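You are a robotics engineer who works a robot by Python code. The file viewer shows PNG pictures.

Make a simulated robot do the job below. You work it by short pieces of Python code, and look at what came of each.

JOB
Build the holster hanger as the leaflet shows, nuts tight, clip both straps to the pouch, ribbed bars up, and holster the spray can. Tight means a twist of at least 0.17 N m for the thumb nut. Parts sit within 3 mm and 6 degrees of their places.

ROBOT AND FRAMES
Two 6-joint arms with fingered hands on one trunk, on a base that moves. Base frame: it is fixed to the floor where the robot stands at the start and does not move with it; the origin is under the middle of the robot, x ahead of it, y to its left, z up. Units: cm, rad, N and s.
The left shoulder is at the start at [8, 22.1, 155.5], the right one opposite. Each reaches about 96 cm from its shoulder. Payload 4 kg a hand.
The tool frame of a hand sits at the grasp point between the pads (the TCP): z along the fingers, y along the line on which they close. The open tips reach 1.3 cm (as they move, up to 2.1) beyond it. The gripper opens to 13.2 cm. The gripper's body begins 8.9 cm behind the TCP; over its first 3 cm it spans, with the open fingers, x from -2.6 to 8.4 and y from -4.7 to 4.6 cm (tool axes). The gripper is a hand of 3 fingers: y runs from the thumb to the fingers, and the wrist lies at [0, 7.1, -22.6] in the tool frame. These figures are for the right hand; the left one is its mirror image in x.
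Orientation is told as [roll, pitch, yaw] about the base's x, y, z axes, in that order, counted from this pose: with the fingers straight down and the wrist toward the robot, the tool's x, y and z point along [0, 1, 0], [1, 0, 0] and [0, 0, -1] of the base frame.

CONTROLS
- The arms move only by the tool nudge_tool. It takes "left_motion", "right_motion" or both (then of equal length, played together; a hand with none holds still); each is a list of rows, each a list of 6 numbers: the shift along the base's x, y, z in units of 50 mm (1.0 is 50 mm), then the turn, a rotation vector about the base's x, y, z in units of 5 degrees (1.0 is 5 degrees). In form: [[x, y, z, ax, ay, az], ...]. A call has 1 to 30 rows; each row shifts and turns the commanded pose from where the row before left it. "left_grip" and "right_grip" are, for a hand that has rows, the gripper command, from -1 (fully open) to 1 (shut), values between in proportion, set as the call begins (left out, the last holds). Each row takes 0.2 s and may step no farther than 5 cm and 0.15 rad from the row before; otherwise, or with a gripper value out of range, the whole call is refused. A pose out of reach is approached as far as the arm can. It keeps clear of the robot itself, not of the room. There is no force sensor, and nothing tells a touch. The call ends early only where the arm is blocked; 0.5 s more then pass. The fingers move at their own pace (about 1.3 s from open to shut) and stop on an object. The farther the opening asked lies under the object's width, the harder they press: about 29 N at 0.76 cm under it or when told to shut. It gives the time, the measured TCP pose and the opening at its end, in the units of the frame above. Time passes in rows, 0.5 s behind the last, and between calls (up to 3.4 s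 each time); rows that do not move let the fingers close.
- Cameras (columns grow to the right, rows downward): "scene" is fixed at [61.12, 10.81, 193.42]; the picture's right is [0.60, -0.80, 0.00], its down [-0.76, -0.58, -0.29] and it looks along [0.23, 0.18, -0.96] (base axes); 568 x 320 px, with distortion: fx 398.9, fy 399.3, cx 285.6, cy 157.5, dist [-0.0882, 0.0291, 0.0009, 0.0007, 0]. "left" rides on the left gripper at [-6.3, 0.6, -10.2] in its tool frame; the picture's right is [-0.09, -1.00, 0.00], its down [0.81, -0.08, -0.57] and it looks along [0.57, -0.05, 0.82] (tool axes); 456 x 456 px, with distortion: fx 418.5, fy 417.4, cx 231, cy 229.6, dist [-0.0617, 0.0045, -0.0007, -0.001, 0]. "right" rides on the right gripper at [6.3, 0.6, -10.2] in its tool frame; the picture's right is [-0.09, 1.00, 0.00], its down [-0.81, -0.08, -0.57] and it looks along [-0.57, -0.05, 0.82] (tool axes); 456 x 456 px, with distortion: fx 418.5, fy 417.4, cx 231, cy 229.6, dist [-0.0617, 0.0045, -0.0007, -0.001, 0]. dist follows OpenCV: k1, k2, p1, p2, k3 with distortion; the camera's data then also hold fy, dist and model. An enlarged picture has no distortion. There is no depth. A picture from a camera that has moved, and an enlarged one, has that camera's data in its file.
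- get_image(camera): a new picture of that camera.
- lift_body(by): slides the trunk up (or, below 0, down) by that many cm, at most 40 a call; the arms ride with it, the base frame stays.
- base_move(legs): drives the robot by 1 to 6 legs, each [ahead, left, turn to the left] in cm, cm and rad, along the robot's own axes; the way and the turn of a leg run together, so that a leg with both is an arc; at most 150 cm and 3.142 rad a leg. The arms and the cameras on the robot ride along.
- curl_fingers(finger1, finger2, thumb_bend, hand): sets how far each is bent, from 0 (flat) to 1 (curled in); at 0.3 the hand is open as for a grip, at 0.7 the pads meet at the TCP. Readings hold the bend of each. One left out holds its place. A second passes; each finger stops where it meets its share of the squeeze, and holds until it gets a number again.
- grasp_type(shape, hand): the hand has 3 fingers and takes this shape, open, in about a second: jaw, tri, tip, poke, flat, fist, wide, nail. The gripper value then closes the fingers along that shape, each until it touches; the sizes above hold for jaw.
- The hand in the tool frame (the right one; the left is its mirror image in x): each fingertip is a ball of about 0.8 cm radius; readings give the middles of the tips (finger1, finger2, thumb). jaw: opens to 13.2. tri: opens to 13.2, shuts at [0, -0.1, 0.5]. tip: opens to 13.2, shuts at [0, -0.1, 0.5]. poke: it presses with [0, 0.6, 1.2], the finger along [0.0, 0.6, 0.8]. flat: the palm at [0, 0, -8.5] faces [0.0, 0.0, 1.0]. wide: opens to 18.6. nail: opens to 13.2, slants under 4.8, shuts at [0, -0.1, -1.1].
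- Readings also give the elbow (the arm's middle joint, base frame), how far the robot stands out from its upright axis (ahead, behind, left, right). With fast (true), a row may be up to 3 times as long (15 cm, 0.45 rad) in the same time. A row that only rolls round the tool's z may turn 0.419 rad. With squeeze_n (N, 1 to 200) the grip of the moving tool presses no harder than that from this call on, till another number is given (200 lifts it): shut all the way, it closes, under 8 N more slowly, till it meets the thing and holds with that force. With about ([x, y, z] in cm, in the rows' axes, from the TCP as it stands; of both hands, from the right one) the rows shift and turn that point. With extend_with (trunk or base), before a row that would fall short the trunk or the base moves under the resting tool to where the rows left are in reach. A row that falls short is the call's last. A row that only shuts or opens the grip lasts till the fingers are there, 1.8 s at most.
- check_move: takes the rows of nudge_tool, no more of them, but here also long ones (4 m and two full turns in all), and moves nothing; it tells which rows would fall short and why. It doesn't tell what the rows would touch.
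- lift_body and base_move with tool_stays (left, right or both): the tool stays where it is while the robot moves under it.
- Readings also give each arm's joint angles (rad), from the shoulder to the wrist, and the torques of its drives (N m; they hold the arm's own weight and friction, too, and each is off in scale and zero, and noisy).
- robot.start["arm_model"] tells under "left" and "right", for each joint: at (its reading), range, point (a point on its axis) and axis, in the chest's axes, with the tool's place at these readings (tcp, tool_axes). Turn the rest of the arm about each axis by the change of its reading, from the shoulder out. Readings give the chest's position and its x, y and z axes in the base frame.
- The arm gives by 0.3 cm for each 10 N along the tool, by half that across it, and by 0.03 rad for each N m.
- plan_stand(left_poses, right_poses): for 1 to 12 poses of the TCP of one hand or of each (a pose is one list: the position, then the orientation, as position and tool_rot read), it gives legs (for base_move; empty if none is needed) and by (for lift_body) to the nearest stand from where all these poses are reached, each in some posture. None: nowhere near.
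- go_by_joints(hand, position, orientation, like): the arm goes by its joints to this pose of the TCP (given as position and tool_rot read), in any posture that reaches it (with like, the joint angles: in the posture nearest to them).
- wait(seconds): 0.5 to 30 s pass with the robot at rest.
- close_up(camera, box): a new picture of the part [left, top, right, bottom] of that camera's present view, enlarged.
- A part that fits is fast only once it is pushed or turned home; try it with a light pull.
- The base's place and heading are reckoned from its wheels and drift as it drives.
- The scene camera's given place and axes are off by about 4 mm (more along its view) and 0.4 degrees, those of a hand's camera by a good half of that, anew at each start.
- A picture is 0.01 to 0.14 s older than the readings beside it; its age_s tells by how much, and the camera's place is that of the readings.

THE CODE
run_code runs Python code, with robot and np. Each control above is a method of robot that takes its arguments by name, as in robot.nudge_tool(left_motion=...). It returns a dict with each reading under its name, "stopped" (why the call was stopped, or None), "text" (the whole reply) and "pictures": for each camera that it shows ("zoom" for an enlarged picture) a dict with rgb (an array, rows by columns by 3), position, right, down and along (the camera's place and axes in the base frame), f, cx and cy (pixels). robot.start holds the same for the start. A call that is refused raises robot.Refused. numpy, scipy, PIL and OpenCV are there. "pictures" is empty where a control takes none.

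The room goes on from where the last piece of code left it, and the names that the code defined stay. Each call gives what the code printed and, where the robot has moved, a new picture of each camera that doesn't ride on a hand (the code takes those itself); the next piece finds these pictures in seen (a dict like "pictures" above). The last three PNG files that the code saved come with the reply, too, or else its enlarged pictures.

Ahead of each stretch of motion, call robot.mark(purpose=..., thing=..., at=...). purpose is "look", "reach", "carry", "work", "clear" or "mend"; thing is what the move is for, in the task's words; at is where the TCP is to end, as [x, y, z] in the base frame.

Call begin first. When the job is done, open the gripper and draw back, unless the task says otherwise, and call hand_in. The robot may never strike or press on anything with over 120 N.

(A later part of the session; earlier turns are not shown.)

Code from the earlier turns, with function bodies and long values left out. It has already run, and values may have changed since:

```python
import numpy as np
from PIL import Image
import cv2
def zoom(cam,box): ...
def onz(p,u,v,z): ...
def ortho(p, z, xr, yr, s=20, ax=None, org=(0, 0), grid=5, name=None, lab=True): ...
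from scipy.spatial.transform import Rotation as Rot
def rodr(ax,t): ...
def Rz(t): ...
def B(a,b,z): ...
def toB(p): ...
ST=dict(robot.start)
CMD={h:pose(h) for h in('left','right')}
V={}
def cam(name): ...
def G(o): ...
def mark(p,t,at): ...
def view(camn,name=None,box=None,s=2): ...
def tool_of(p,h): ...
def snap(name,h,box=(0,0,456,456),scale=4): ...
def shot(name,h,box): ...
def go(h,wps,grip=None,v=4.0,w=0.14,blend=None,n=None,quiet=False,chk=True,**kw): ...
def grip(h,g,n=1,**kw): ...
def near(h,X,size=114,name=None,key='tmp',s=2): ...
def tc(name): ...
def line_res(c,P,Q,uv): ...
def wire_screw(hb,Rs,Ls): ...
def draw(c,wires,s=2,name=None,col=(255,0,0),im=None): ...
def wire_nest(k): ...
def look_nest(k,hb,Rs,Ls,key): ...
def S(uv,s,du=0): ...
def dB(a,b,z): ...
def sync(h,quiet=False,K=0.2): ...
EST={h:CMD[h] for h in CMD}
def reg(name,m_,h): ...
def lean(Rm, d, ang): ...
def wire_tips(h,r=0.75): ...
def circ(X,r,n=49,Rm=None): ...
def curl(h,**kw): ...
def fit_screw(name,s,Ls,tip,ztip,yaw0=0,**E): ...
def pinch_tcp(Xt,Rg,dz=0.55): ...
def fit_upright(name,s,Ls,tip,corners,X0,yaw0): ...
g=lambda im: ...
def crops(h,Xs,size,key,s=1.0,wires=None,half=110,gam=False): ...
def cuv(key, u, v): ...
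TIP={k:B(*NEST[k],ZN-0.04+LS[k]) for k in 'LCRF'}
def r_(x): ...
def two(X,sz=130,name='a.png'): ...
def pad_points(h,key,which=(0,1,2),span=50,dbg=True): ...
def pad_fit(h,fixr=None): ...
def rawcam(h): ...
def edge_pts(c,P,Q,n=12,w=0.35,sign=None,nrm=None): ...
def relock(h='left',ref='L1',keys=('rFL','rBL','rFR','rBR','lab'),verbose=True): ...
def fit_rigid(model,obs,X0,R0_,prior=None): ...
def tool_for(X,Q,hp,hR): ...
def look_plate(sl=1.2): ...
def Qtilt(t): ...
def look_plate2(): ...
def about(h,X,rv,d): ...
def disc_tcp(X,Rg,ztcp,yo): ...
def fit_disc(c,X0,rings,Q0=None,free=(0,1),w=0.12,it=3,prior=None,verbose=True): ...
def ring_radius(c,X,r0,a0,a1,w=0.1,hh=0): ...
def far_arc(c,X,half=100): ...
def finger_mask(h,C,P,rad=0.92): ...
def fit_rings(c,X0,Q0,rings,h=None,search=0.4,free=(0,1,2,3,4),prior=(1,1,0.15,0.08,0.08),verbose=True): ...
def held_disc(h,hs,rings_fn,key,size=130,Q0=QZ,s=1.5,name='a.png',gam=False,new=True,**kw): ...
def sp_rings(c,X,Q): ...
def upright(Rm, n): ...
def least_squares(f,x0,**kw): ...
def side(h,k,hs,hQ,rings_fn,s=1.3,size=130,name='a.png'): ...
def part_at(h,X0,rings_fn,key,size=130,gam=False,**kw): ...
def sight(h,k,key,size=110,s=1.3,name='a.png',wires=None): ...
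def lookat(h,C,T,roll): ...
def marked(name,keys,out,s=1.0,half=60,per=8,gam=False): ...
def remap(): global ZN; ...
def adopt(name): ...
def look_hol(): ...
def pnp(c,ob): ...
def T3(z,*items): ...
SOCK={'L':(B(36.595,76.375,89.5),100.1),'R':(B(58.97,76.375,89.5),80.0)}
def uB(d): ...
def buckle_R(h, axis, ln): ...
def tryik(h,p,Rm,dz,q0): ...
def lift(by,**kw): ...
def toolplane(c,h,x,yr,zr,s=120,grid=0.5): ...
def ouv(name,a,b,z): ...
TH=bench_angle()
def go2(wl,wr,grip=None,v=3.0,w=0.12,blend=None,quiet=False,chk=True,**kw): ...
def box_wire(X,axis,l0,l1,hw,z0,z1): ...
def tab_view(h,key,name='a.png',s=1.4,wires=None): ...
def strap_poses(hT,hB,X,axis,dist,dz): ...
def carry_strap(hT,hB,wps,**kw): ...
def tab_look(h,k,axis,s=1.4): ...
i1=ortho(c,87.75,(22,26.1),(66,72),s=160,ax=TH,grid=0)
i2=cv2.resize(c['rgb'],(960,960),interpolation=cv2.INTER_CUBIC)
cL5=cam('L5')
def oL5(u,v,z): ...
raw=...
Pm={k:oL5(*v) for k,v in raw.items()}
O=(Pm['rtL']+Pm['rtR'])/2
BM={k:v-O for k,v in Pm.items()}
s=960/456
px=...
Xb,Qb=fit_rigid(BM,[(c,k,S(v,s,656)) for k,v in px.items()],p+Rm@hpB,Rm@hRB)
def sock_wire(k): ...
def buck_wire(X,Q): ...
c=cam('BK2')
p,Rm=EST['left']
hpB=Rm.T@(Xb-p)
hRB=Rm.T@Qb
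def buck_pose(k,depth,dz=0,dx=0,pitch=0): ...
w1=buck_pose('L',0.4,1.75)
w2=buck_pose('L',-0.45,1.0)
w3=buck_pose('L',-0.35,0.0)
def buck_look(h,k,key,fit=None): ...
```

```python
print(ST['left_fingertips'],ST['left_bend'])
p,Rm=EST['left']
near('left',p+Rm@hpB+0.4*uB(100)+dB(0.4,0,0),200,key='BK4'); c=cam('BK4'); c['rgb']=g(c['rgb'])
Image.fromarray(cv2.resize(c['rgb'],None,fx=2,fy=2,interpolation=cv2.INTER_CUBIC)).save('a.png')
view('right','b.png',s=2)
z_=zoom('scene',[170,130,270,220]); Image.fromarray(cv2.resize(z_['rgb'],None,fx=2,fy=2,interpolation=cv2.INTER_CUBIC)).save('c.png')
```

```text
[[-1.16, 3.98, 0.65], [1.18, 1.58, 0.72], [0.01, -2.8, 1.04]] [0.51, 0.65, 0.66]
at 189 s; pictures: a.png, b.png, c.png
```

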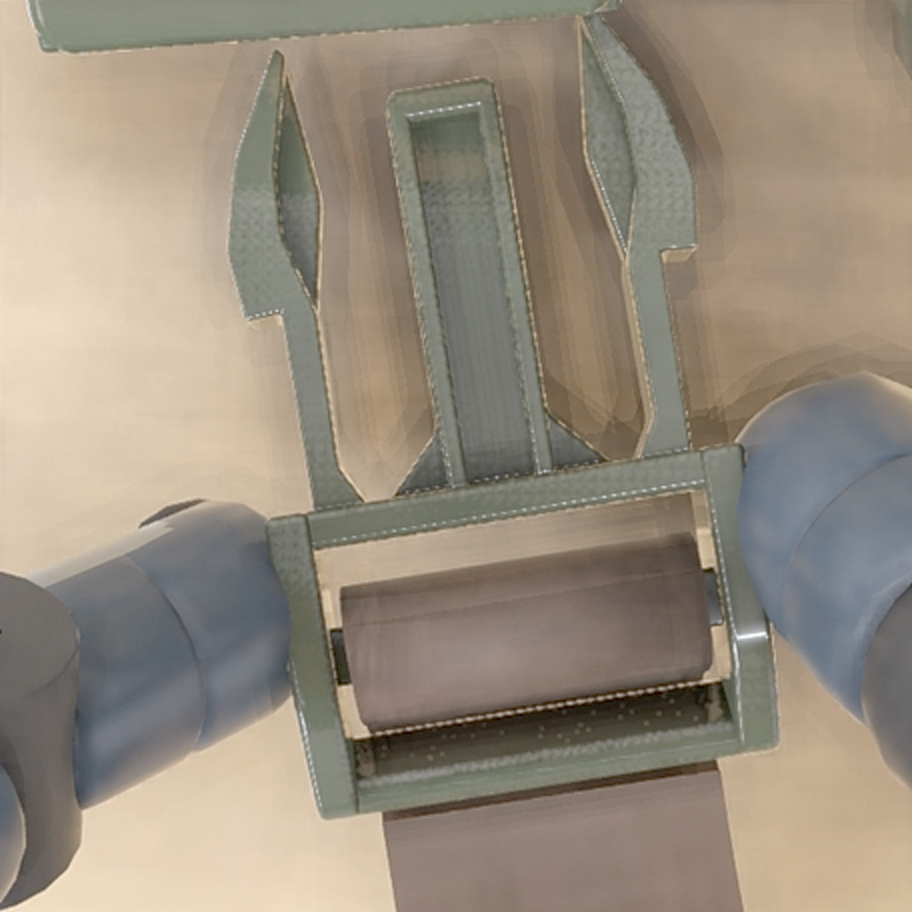

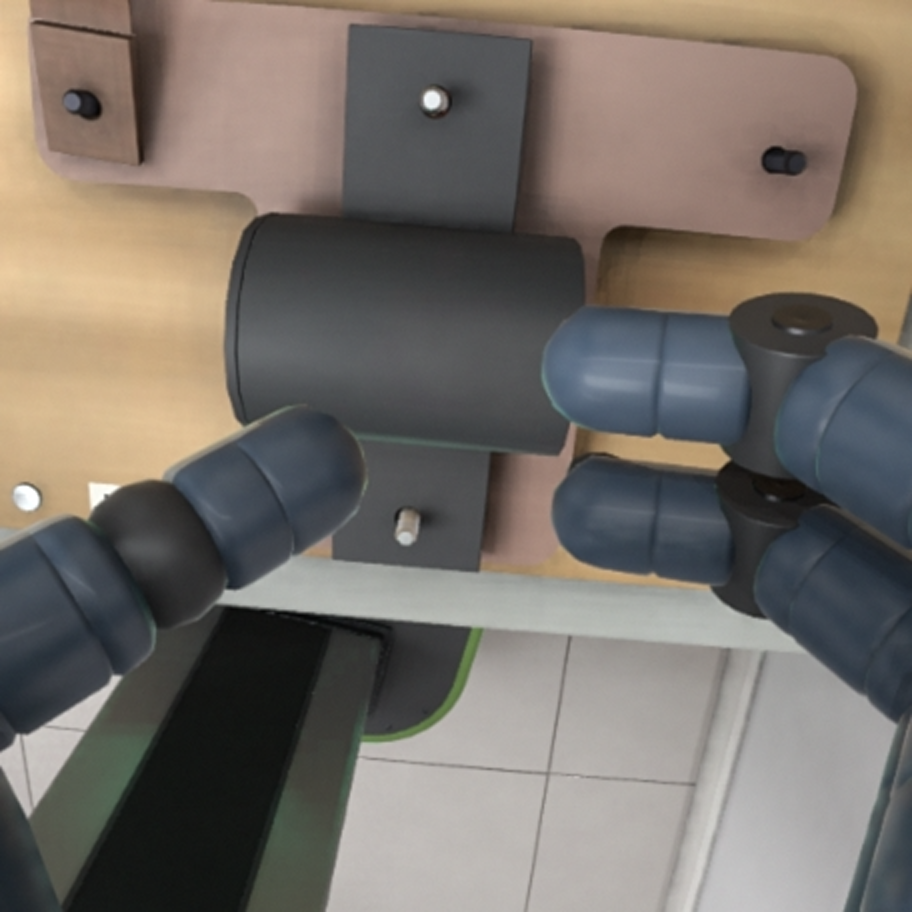

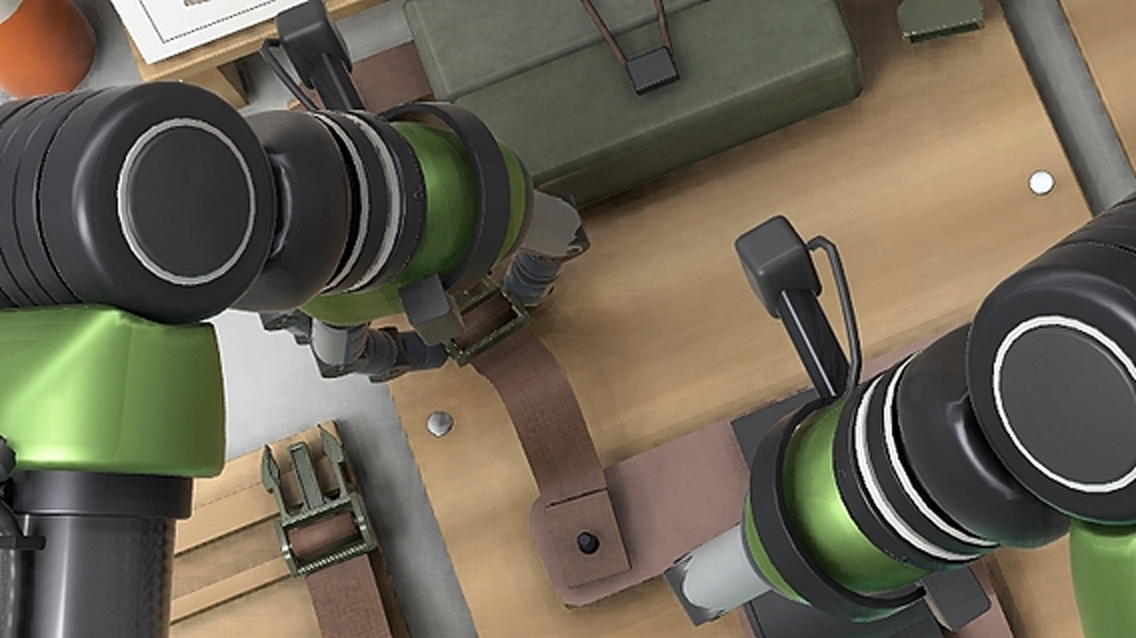

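```python
px={'ptL':(277,52),'ptR':(587,20),'shL':(245,317),'shR':(696,247),'reL':(408,114),'reR':(480,102),'wiL':(312,549),'wiR':(705,489),'baL':(326,818),'baR':(777,748)}
c=cam('BK4'); p,Rm=EST['left']
Xb,Qb=fit_rigid(BM,[(c,k,S(v,2)) for k,v in px.items()],p+Rm@hpB,Rm@hRB)
print('in tool',Rm.T@(Xb-p),hpB); print('axis',toB(Qb[:,1]),'normal',toB(Qb[:,2]),'tip',toB(Xb+3.18*Qb[:,1]))
for t in ST['left_fingertips']: print(Qb.T@(p+Rm@np.array(t)-Xb))
print(robot.start['text'][:3000])
```

```text
pos [37.732 72.892 88.944] rot deg [-32.884   5.313  13.653] res [ 2.8 -0.9 -3.  -6.6  2.7 -0.6 -1.8  0.6  2.   2.8 -0.7  3.8  2.   0.2 -0.7 -0.7 -4.1  2.4  0.8 -1. ]
in tool [ 0.194 -0.355  1.353] [0.165 0.127 0.82 ]
axis [-0.249  0.813 -0.526] normal [0.021 0.548 0.836] tip [36.941 75.478 87.271]
[-4.042  1.72   1.35 ]
[-2.158 -0.679 -0.041]
[ 2.369 -0.606  0.361]
time_s: 0.0
left_position: [72.91, 22.26, 109.1]
left_tool_rot: [0.0, -0.499, 0.0]
left_opening: 13.2
left_shape: jaw
left_bend: [0.3, 0.3, 0.3]
left_fingertips: [[-1.27, 7.45, 0.54], [1.21, 7.38, 0.5], [0.01, -7.43, 0.4]]
left_joint angles: [0.0, 0.648, 0.0, 1.173, 0.0, -2.018, 0.0]
left_joint torques: [-0.5, 22.44, -2.72, 8.43, 0.35, 0.06, 0.0]
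left_elbow: [33.61, 21.94, 127.79]
right_position: [66.74, -4.69, 108.98]
right_tool_rot: [-0.003, 0.006, 0.001]
right_opening: 13.19
right_shape: jaw
right_bend: [0.3, 0.3, 0.3]
right_fingertips: [[1.17, 7.36, 0.51], [-1.21, 7.42, 0.51], [-0.03, -7.46, 0.37]]
right_joint angles: [-0.26, 1.23, 0.0, 0.01, 0.176, -1.918, 0.262]
right_joint torques: [-1.51, 26.13, -0.06, 7.05, 0.3, -0.33, 0.51]
right_elbow: [43.28, -12.8, 146.56]
trunk travel left (down, up): [-80.7, 3.3]
robot x, y, heading: [0.15, -0.05, -0.008]
stands out: [80.7, 29.0, 29.3, 30.8]
chest position: [0.74, 0.06, 155.41]
chest axes: [[1.0, 0.0, -0.004], [0.0, 1.0, -0.0005], [0.004, 0.0005, 1.0]]
at 189 s; pictures: none, as the robot has not moved
```

```python
p,Rm=EST['left']; hpB=Rm.T@(Xb-p); hRB=Rm.T@Qb
CMD['left']=(CMD['left'][0]+dB(0.2,0.08,-0.03),CMD['left'][1]); EST['left']=(CMD['left'][0],EST['left'][1])
def align(u,v):
    ax=np.cross(u,v); s_=np.linalg.norm(ax); return rodr(ax/s_,np.arctan2(s_,u@v))
PV=np.array([0,-0.64,0.1])
p,Rm=CMD['left']; piv=p+Rm@(hpB+hRB@PV); hpv=hpB+hRB@PV
R1=align(Rm@hRB[:,0],uB(10.1)); Rn=rodr(uB(10.1),np.radians(25))@R1@Rm
Xs,ax=SOCK['L']; piv2=Xs-4.15*uB(ax)+[0,0,1.35]
print(toB(piv),toB(piv2),np.degrees(Rot.from_matrix(R1).as_rotvec()))
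t2=piv2-Rn@hpv
Rmid=Rot.from_rotvec(0.3*Rot.from_matrix(Rn@Rm.T).as_rotvec()).as_matrix()@Rm
tm=piv+(piv2-piv)*0.6-Rmid@hpv
mark('mend','strap',t2)
go('left',[(tm,Rmid),(t2,Rn)],v=1.0,w=0.08)
print(ST['left_fingertips'],ST['left_bend'])
buck_look('left','L','BK5')
```

```text
[38.092 72.509 89.332] [37.335 72.284 90.85 ] [-2.847 -8.352 -1.41 ]
sim left rows 8 worst 0.01 margin 0.59 jump 0.07 q [-0.275  0.069  0.     1.711  0.555 -1.121  1.721]
left at [36.8   72.51  91.967] phi 176.4 miss [-0.026  0.243  0.098] (cam-tcp [ 0.023  0.056 -0.008] ) rot [-0.    -0.001 -0.001] open 5.25 chest 145.36
[[-1.16, 3.98, 0.65], [1.2, 1.52, 0.84], [-0.01, -2.65, 1.04]] [0.51, 0.65, 0.67]
at 191 s; pictures: scene, a.png
```

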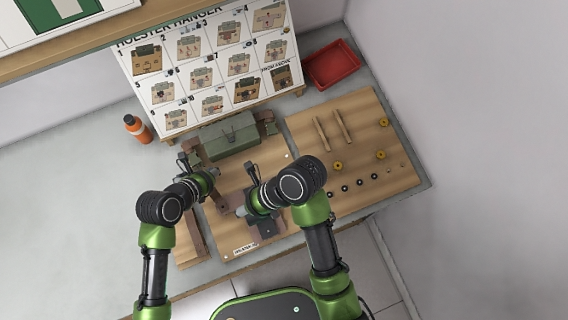

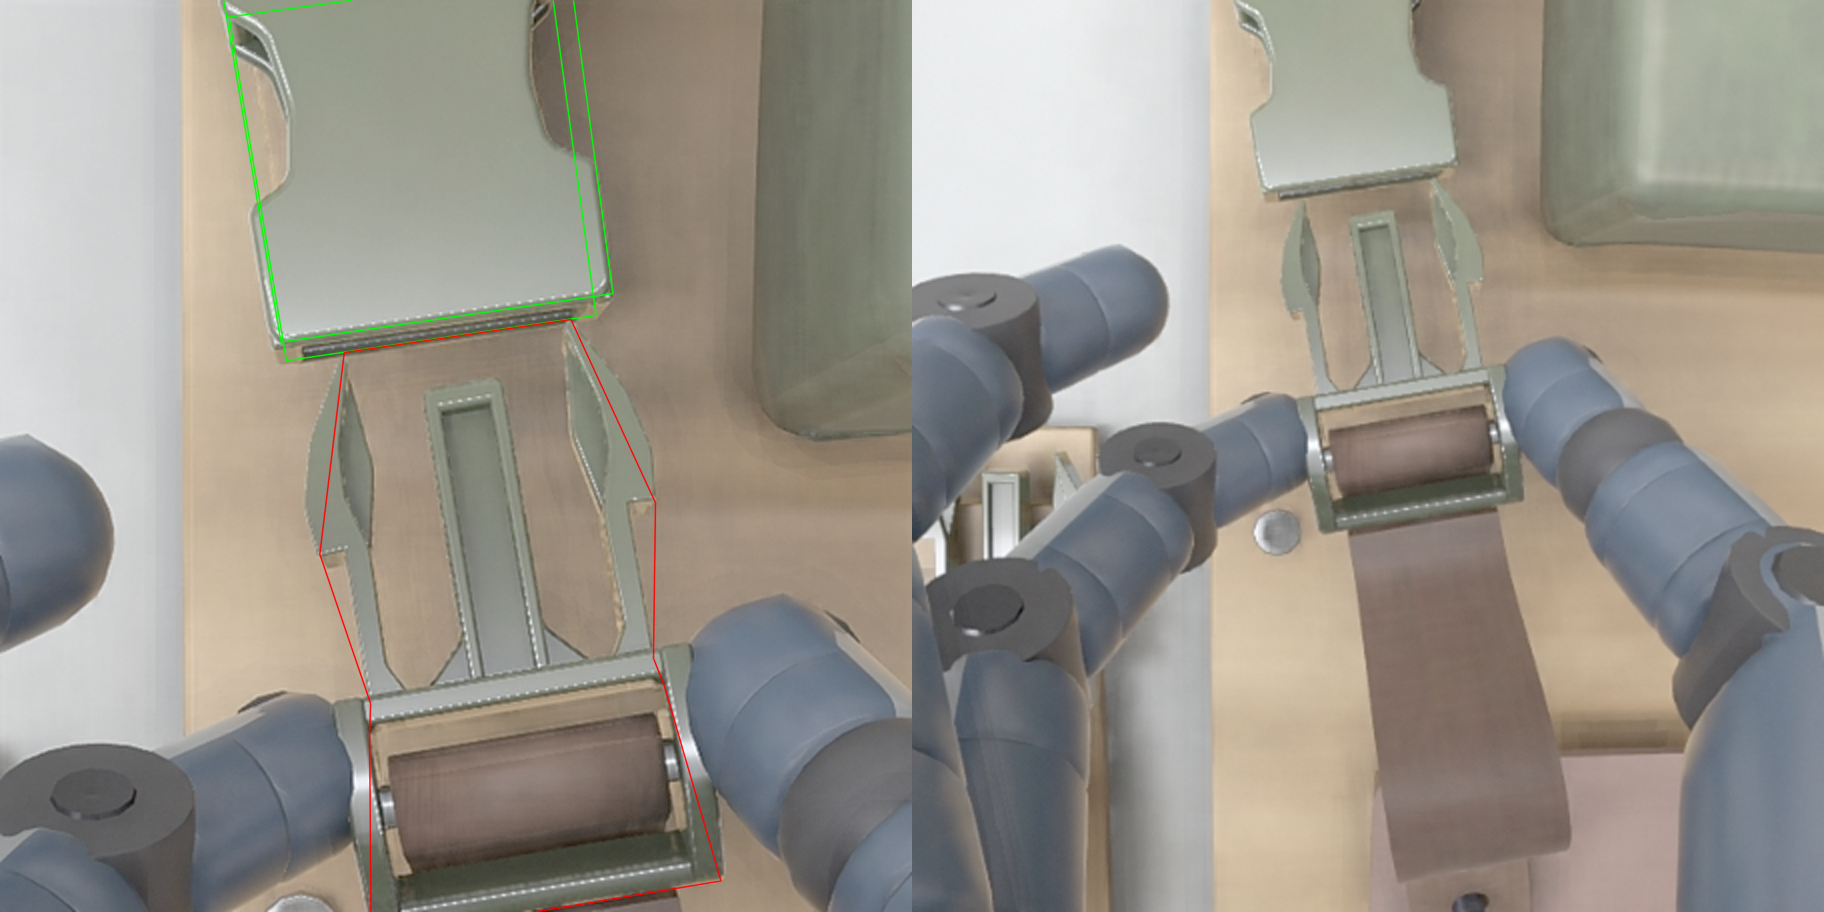

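```python
p,Rm=EST['left']
near('left',p+Rm@(hpB+hRB@[0,0.7,0]),200,key='BK6'); c=cam('BK6'); i1=cv2.resize(g(c['rgb']),None,fx=2,fy=2,interpolation=cv2.INTER_CUBIC)
near('left',SOCK['L'][0],114,key='BK7'); c=cam('BK7'); i2=cv2.resize(g(c['rgb']),None,fx=2,fy=2,interpolation=cv2.INTER_CUBIC)
Image.fromarray(i1).save('a.png'); Image.fromarray(i2).save('b.png')
```

```text
at 191 s; pictures: a.png, b.png
```

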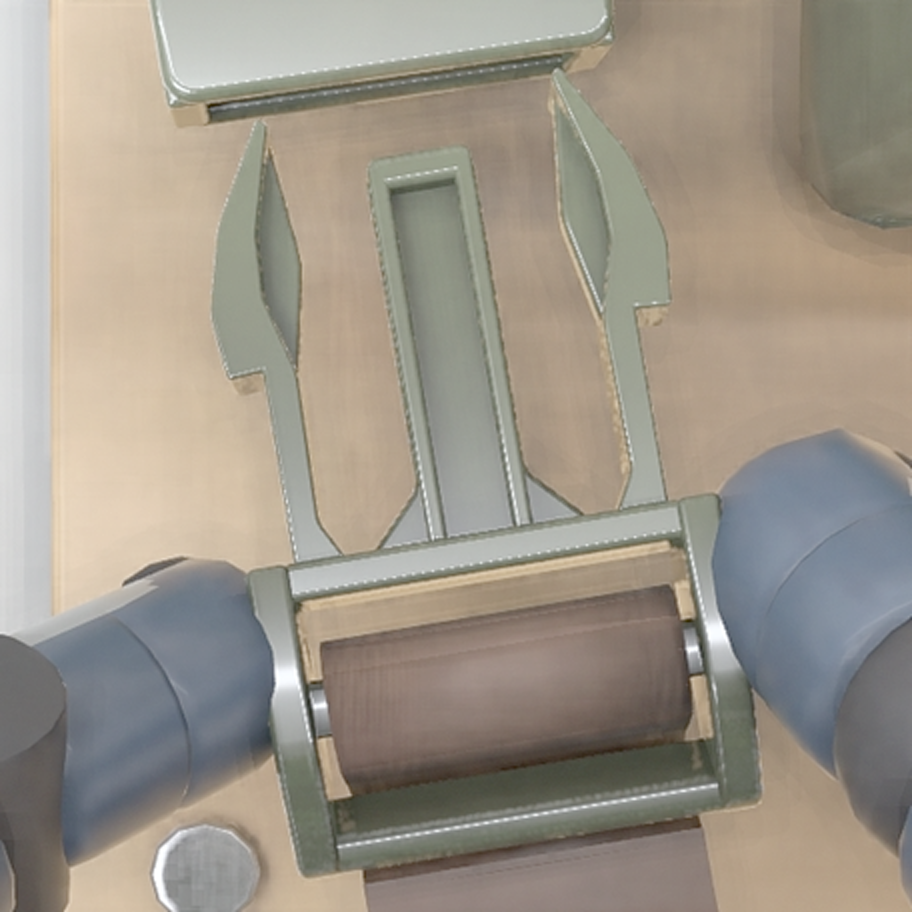

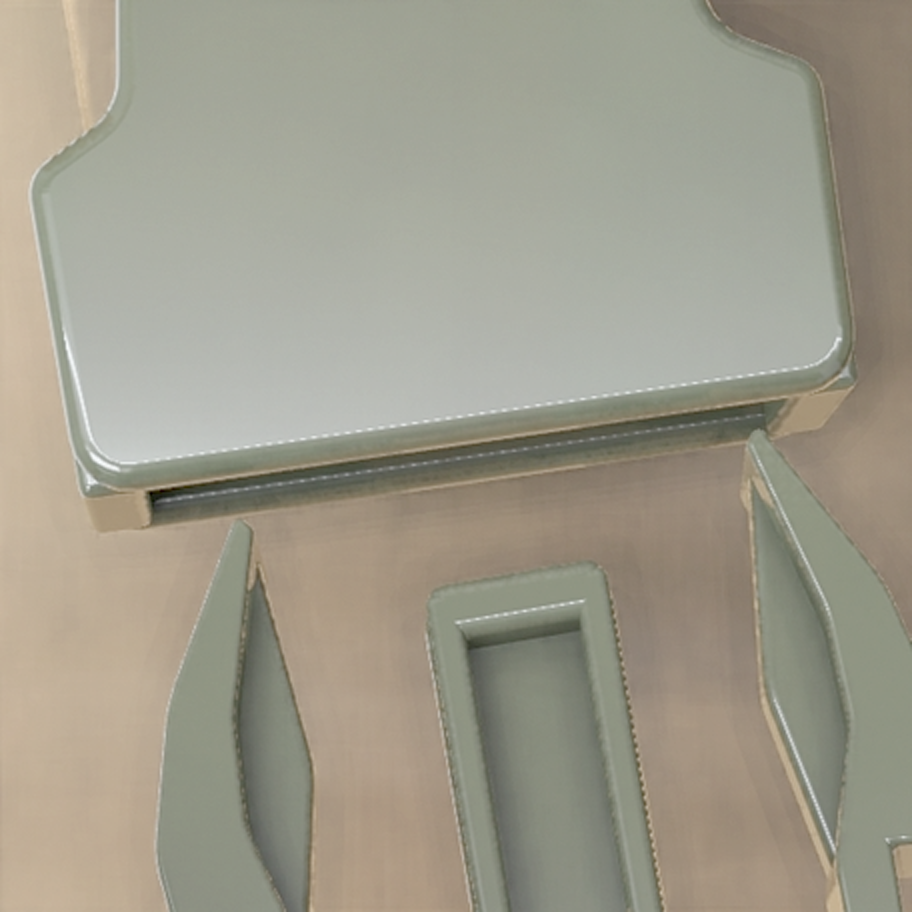

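```python
BM['sbL']=BM['shL']-[0,0,0.56]; BM['sbR']=BM['shR']-[0,0,0.56]; BM['fL']=np.array([-1.65,0,0.4]); BM['fR']=np.array([1.65,0,0.4])
px={'ptL':(262,124),'ptR':(558,72),'shL':(230,377),'shR':(669,304),'reL':(385,183),'reR':(457,170),'wiL':(296,603),'wiR':(683,541),'baL':(304,876),'baR':(760,803),'sbL':(238,393),'sbR':(660,322)}
c=cam('BK6'); p,Rm=EST['left']
Xb,Qb=fit_rigid(BM,[(c,k,S(v,2)) for k,v in px.items()],p+Rm@hpB,Rm@hRB)
print('in tool',Rm.T@(Xb-p),hpB); print('axis',toB(Qb[:,1]),'normal',toB(Qb[:,2]),'tip',toB(Xb+3.18*Qb[:,1]))
c7=cam('BK7')
for z in (89.7,89.85,90.0):
    A=onz(c7,*S((80,497),2),z); Bq=onz(c7,*S((858,381),2),z); print('mouth',z,toB((A+Bq)/2),np.linalg.norm(A-Bq),np.degrees(np.arctan2(*toB(Bq-A)[[1,0]])))
for z in (89.0,89.15):
    A=onz(c7,*S((150,527),2),z); Bq=onz(c7,*S((778,432),2),z); print('slot',z,toB((A+Bq)/2),np.linalg.norm(A-Bq))
    A=onz(c7,*S((97,533),2),z); Bq=onz(c7,*S((820,430),2),z); print('bottom',z,toB((A+Bq)/2),np.linalg.norm(A-Bq))
for z in (90.2,90.5,90.7):
    A=onz(c7,*S((243,524),2),z); Bq=onz(c7,*S((759,433),2),z); print('tips',z,toB((A+Bq)/2),np.linalg.norm(A-Bq))
print('rivet',toB(onz(c,*S((206,874),2),87.21)),toB(c['position']))
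ims=[]
for k in ['BK2','BK3','BK5','L2','L1']:
    c_=cam(k); c_['rgb']=g(c_['rgb']); print(k,toB(c_['position'])); ims.append(ortho(c_,89.9,(34,38.8),(75.3,80.5),s=75,ax=TH,grid=1))
Image.fromarray(np.hstack(ims)).save('a.png')
```

```text
pos [37.244 72.962 90.597] rot deg [-9.355 -3.923 10.474] res [ 0.3 -2.2 -1.2 -0.9  0.9  0.4 -0.2  0.2  2.2  0.4 -1.   1.4 -0.2  1.2 -0.8 -0.2 -1.8  0.7  1.1 -1.4  1.   0.1 -0.4  0.3]
in tool [ 0.222 -0.374  1.445] [ 0.194 -0.355  1.353]
axis [-0.175  0.97  -0.168] normal [-0.083  0.155  0.984] tip [36.687 76.047 90.064]
mouth 89.7 [36.586 76.364 89.7  ] 3.3606517488941883 10.256938797625567
mouth 89.85 [36.578 76.335 89.85 ] 3.3256129708872213 10.256938797625455
mouth 90.0 [36.57  76.305 90.   ] 3.290574192880252 10.256938797625457
slot 89.0 [36.6   76.325 89.   ] 2.849341362236823
bottom 89.0 [36.578 76.316 89.   ] 3.27569514156674
slot 89.15 [36.593 76.297 89.15 ] 2.8210119821375472
bottom 89.15 [36.571 76.288 89.15 ] 3.2431267684034952
tips 90.2 [36.689 76.113 90.2  ] 2.166523602308107
tips 90.5 [36.671 76.057 90.5  ] 2.119719833146426
tips 90.7 [36.658 76.02  90.7  ] 2.0885173203719574
rivet [35.158 69.768 87.21 ] [ 35.831  73.544 104.087]
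BK2 [ 36.189  81.624 102.799]
BK3 [ 36.999  79.306 100.778]
BK5 [ 35.831  73.544 104.087]
L2 [ 48.652  77.21  103.806]
L1 [ 11.216  49.785 111.556]
at 191 s; pictures: a.png
```

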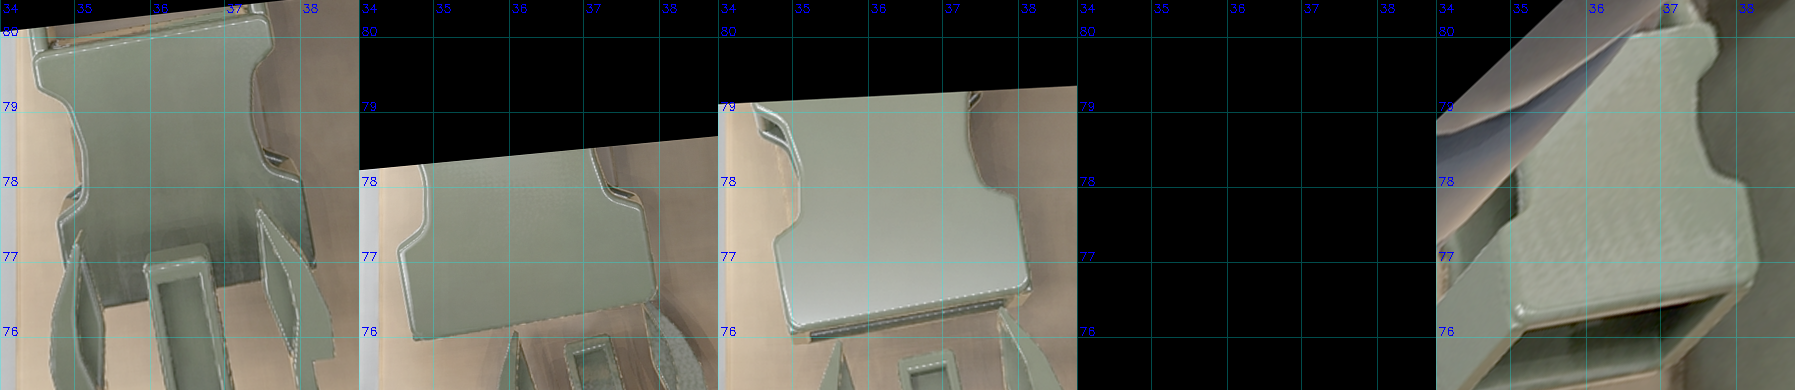

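```python
p,Rm=EST['left']; hpB=Rm.T@(Xb-p); hRB=Rm.T@Qb
CMD['left']=(CMD['left'][0]+dB(0.02,0.075,0),CMD['left'][1]); EST['left']=(CMD['left'][0],EST['left'][1])
w=buck_pose('L',-0.12,0.0,pitch=-1.5); print(toB(w[0]))
mark('carry','strap',w[0])
go('left',[w],v=0.5,w=0.06)
print(ST['left_fingertips'],ST['left_bend'])
def buck_zoom(h,k,k1,k2):
    p,Rm=EST[h]; X=p+Rm@hpB; Q=Rm@hRB
    near(h,X+Q@[0,0.7,0],200,key=k1); c=cam(k1); c['rgb']=g(c['rgb']); i1=draw(c,[np.array([X+Q@BM[k_]+[-.03,0,0],X+Q@BM[k_]+[.03,0,0]]) for k_ in BM],s=2)
    near(h,SOCK[k][0],114,key=k2); c=cam(k2); c['rgb']=g(c['rgb']); i2=draw(c,sock_wire(k),s=2,col=(0,255,0))
    Image.fromarray(i1).save('a.png'); Image.fromarray(i2).save('b.png')
buck_zoom('left','L','BK6','BK7')
```

```text
[36.843 72.496 90.914]
left at [36.84  72.5   90.927] phi 176.1 miss [-0.015  0.016  0.069] (cam-tcp [ 0.207 -0.073 -0.015] ) rot [-0.002  0.001  0.001] open 5.25 chest 145.36
[[-1.16, 3.98, 0.65], [1.2, 1.52, 0.84], [-0.01, -2.65, 1.04]] [0.51, 0.65, 0.67]
at 193 s; pictures: scene, a.png, b.png
```

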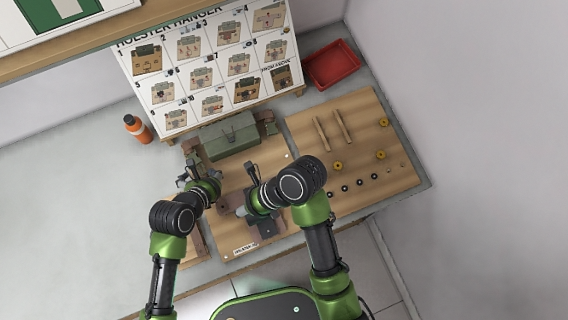

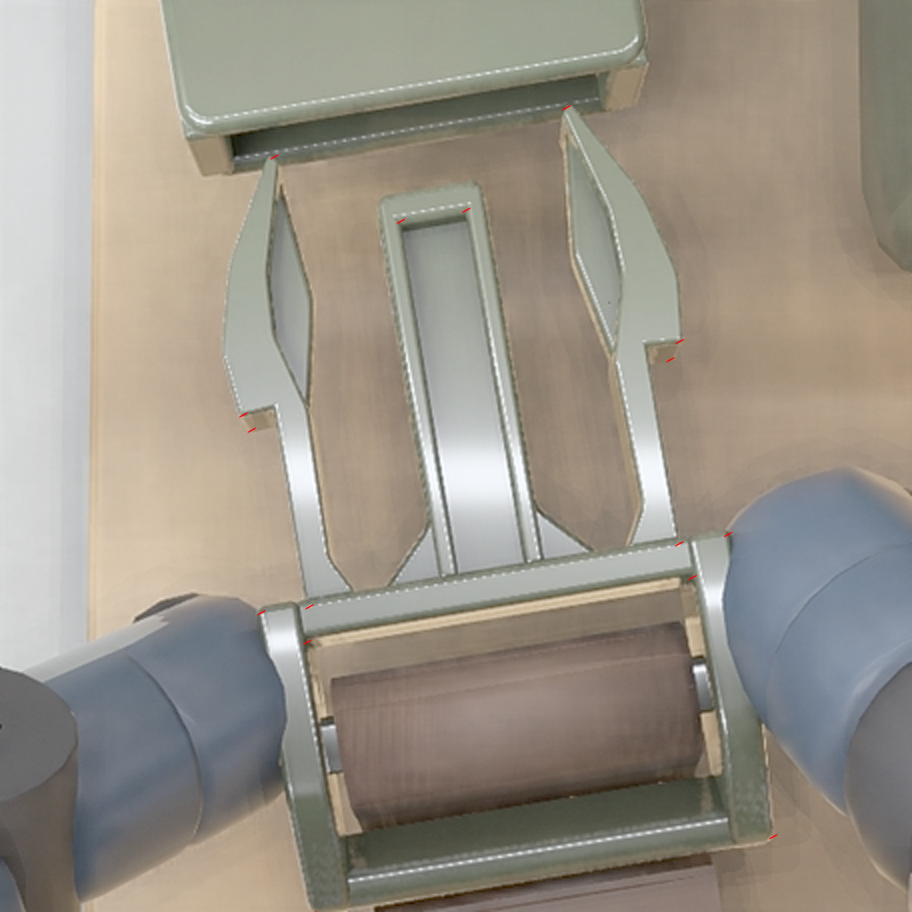

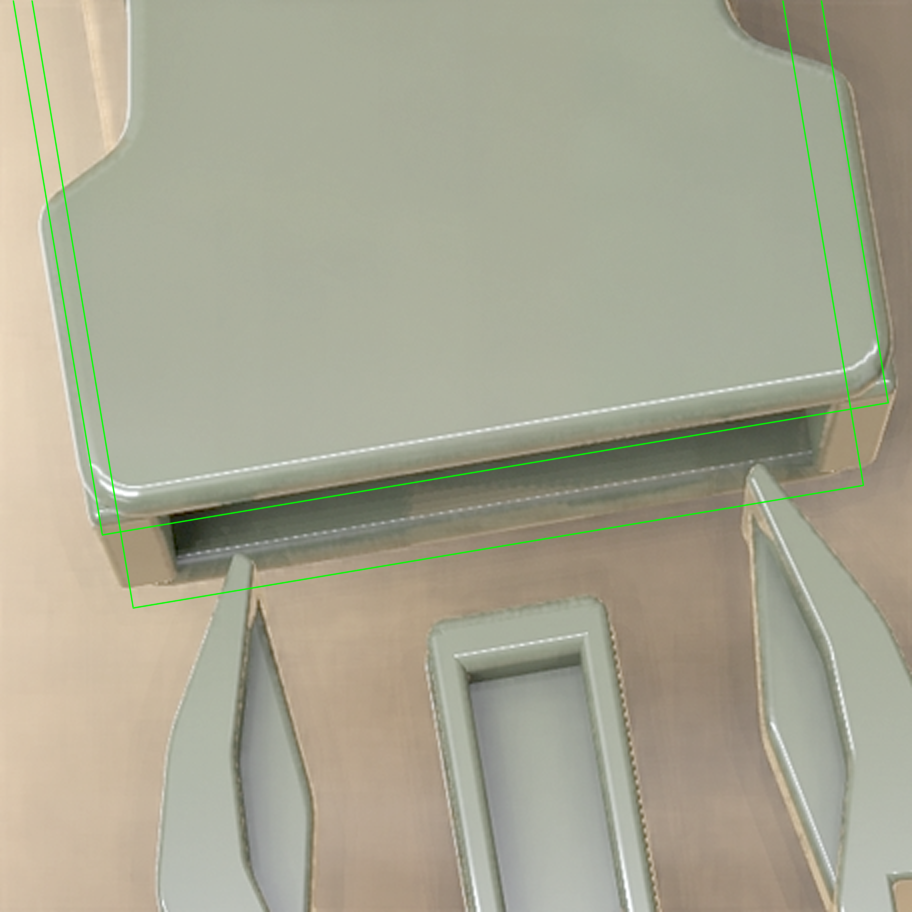

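```python
w=buck_pose('L',0.72,-0.03,pitch=-1.0)
mark('carry','strap',w[0])
go('left',[w],v=0.35,w=0.06)
print(ST['left_fingertips'],ST['left_bend'],ST['left_joint torques'])
buck_zoom('left','L','BK6','BK7')
```

```text
left at [36.688 73.309 90.846] phi 176.2 miss [-0.047 -0.011 -0.024] (cam-tcp [ 0.008 -0.103 -0.026] ) rot [0.001 0.005 0.002] open 5.25 chest 145.36
[[-1.16, 3.98, 0.65], [1.19, 1.6, 0.82], [-0.01, -2.65, 1.04]] [0.51, 0.65, 0.67] [-0.47, 12.55, -2.8, 8.72, 0.44, 0.54, -0.14]
at 194 s; pictures: scene, a.png, b.png
```

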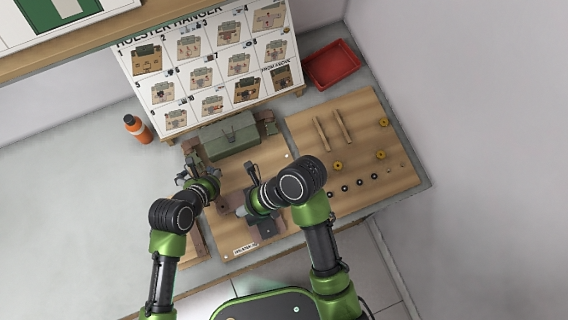

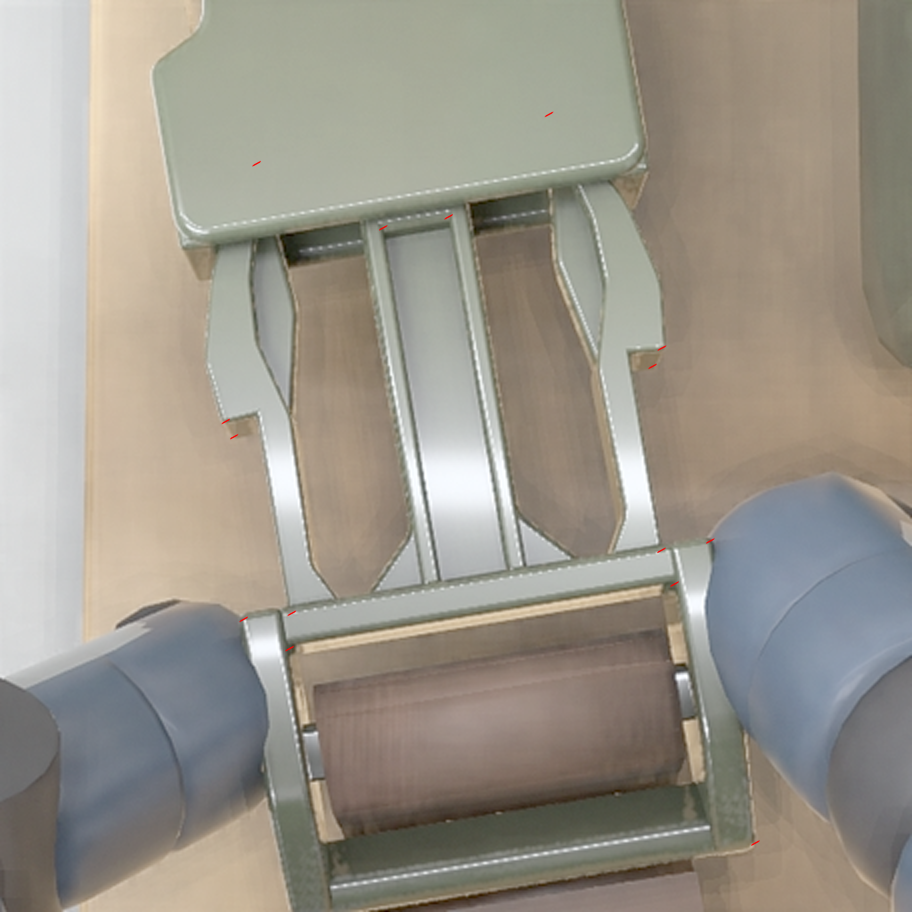

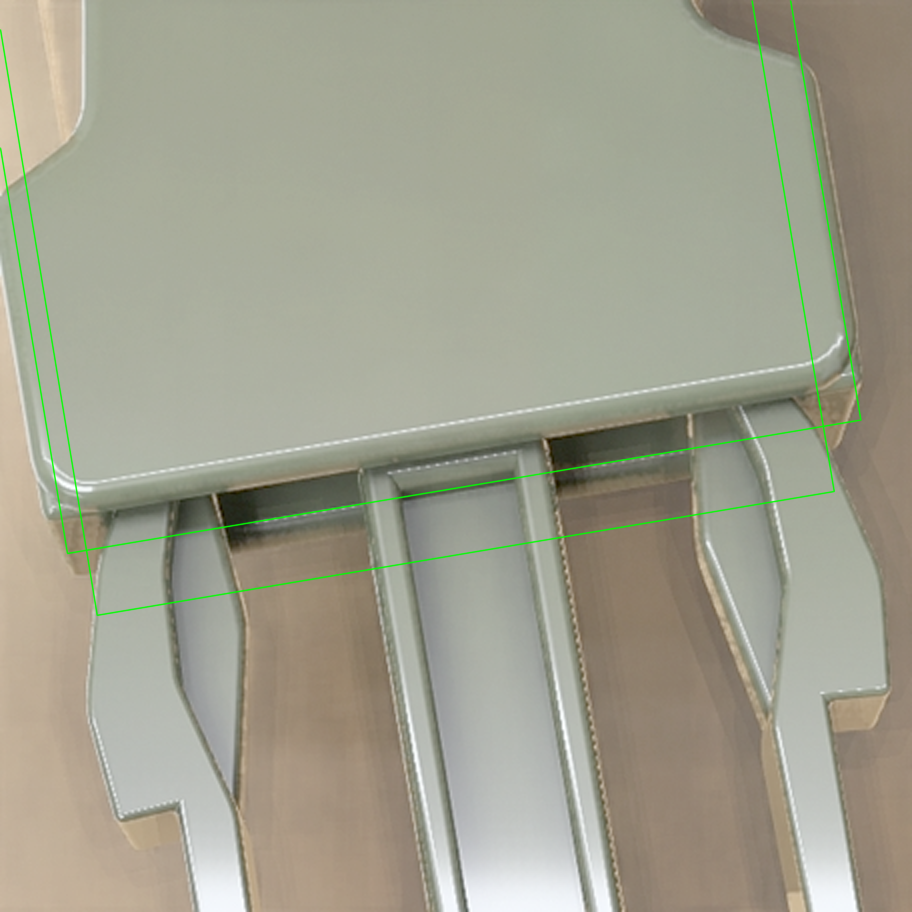

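```python
w=buck_pose('L',1.9,-0.03,pitch=-0.5)
mark('carry','strap',w[0])
go('left',[w],v=0.35,w=0.06)
print(ST['left_fingertips'],ST['left_bend'],ST['left_joint torques'])
buck_zoom('left','L','BK6','BK7')
sync('right',True,K=0); near('right',TIP['L']+dB(0,1,-1),110,key='tmp'); Image.fromarray(g(V['tmp']['rgb'])).save('c.png')
```

```text
sim left rows 5 worst 0.01 margin 0.69 jump 0.02 q [-0.309  0.061  0.     1.655  0.457 -0.983  1.633]
left at [36.495 74.462 90.796] phi 176.2 miss [ 0.014  0.004 -0.109] (cam-tcp [ 0.146 -0.074  0.078] ) rot [-0.003  0.001 -0.   ] open 5.13 chest 145.36
[[-1.16, 3.98, 0.65], [1.22, 1.4, 0.64], [0.04, -2.65, 1.01]] [0.51, 0.66, 0.67] [-0.89, 11.79, -3.0, 9.36, 0.37, 0.65, -0.06]
at 195 s; pictures: scene, a.png, b.png, c.png
```

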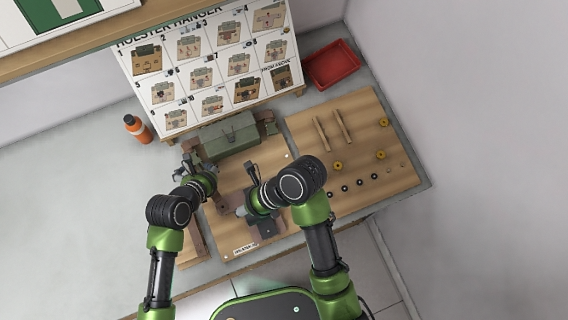

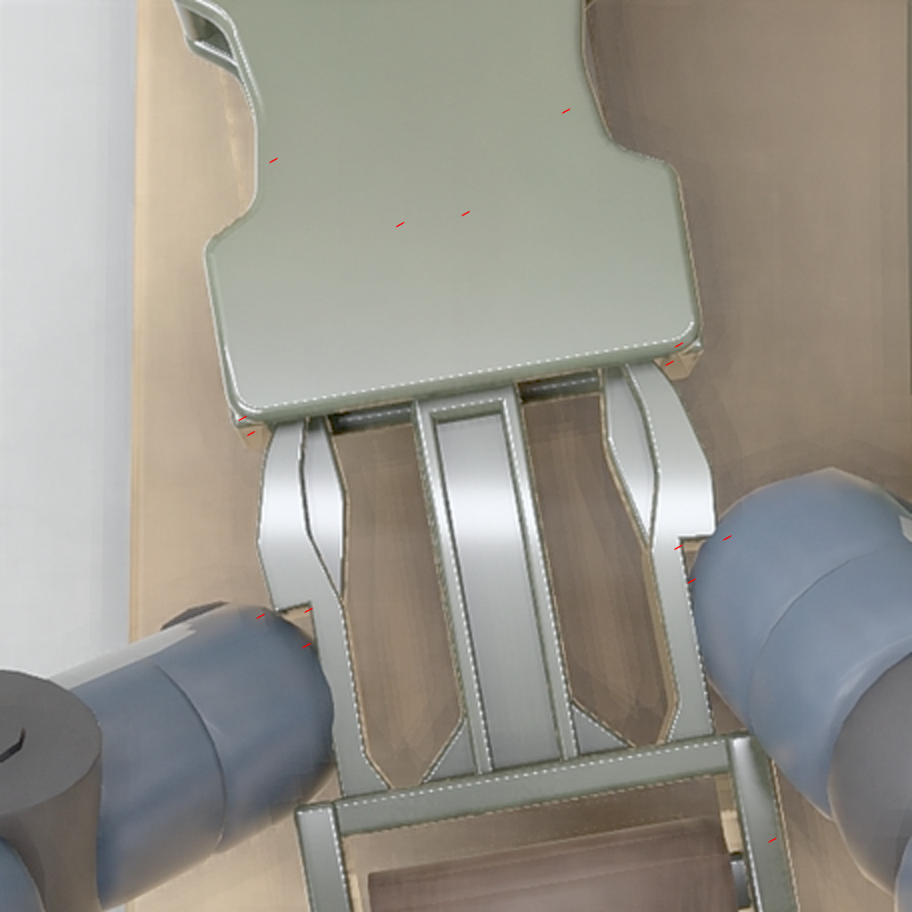

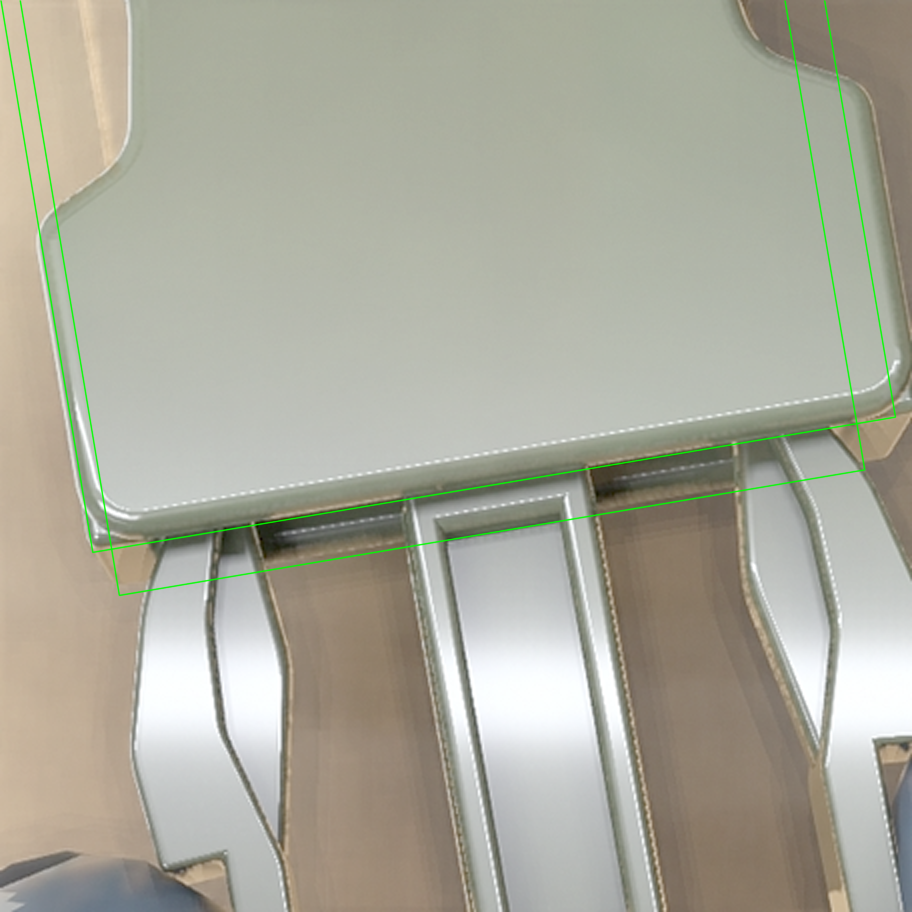

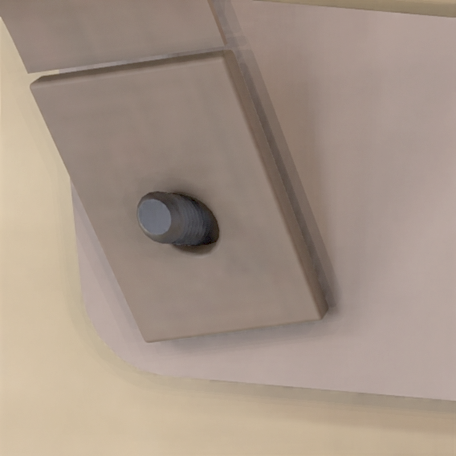

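```python
p,Rm=CMD['left']
mark('mend','strap',p)
curl('left',finger2=0.69,thumb_bend=0.69)
near('left',SOCK['L'][0]-1.8*uB(100),200,key='BK8'); c=cam('BK8'); Image.fromarray(cv2.resize(g(c['rgb']),None,fx=2,fy=2,interpolation=cv2.INTER_CUBIC)).save('a.png')
view('left','b.png',s=2)
```

```text
open 4.32 bend [0.51, 0.64, 0.69] tips [[-1.16, 3.98, 0.65], [1.16, 1.66, 0.65], [0.09, -1.76, 0.82]]
at 196 s; pictures: scene, a.png, b.png
```

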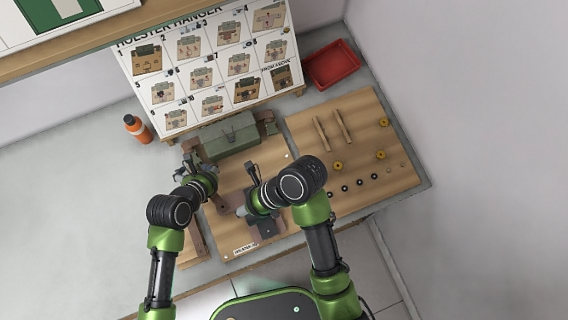

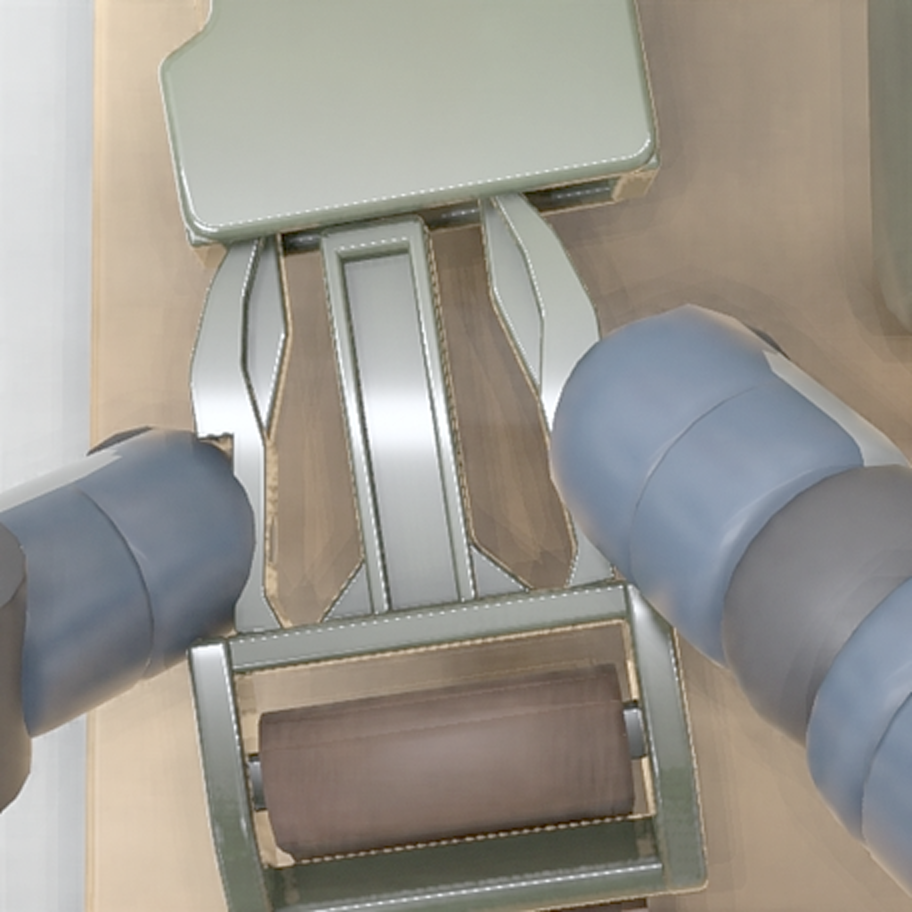

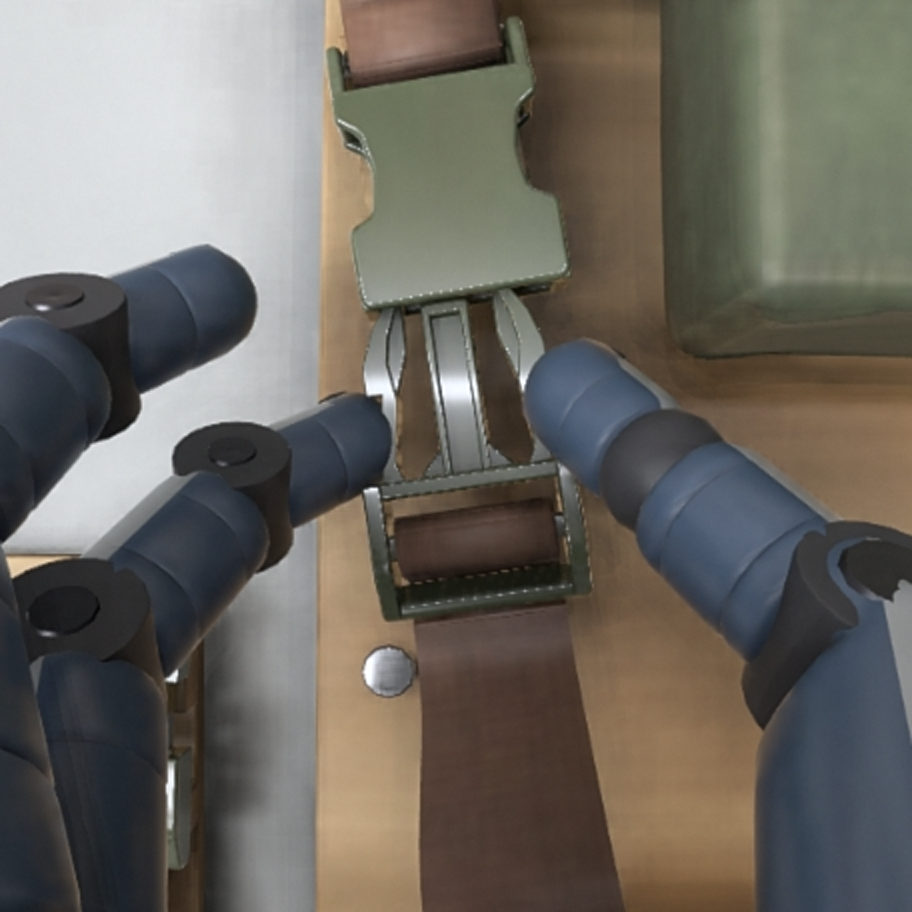

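```python
p,Rm=EST['left']; Xs,ax=SOCK['L']
Qs=Rz(TH+np.radians(ax-90))
for t in ST['left_fingertips']: X=p+Rm@np.array(t); print(toB(X),Qs.T@(X-Xs))
px={'reL':(338,250),'reR':(410,240),'wiL':(232,672),'wiR':(630,617),'baR':(706,886),'fL':(188,647),'fR':(668,590)}
c=cam('BK8'); Xb,Qb=fit_rigid(BM,[(c,k,S(v,2)) for k,v in px.items() if k!='fR'],p+Rm@hpB-1.3*uB(100),Rm@hRB,prior=(1,1,1,0.05,0.05,0.05))
print(Qs.T@(Xb-Xs),toB(Rm[:,2]))
```

```text
[32.633 76.054 91.193] [-3.968  0.386  1.693]
[34.73  74.024 89.694] [-2.259 -1.98   0.194]
[38.232 74.75  89.972] [ 1.316 -1.879  0.472]
pos [36.52  73.682 89.696] rot deg [-3.172  0.06   8.638] res [ 1.4 -0.3 -1.3 -0.1  0.6  1.6 -0.8  0.8  0.6 -0.4 -0.4 -1.6]
[-0.557 -2.63   0.196] [-0.009  0.588 -0.809]
at 196 s; pictures: none, as the robot has not moved
```

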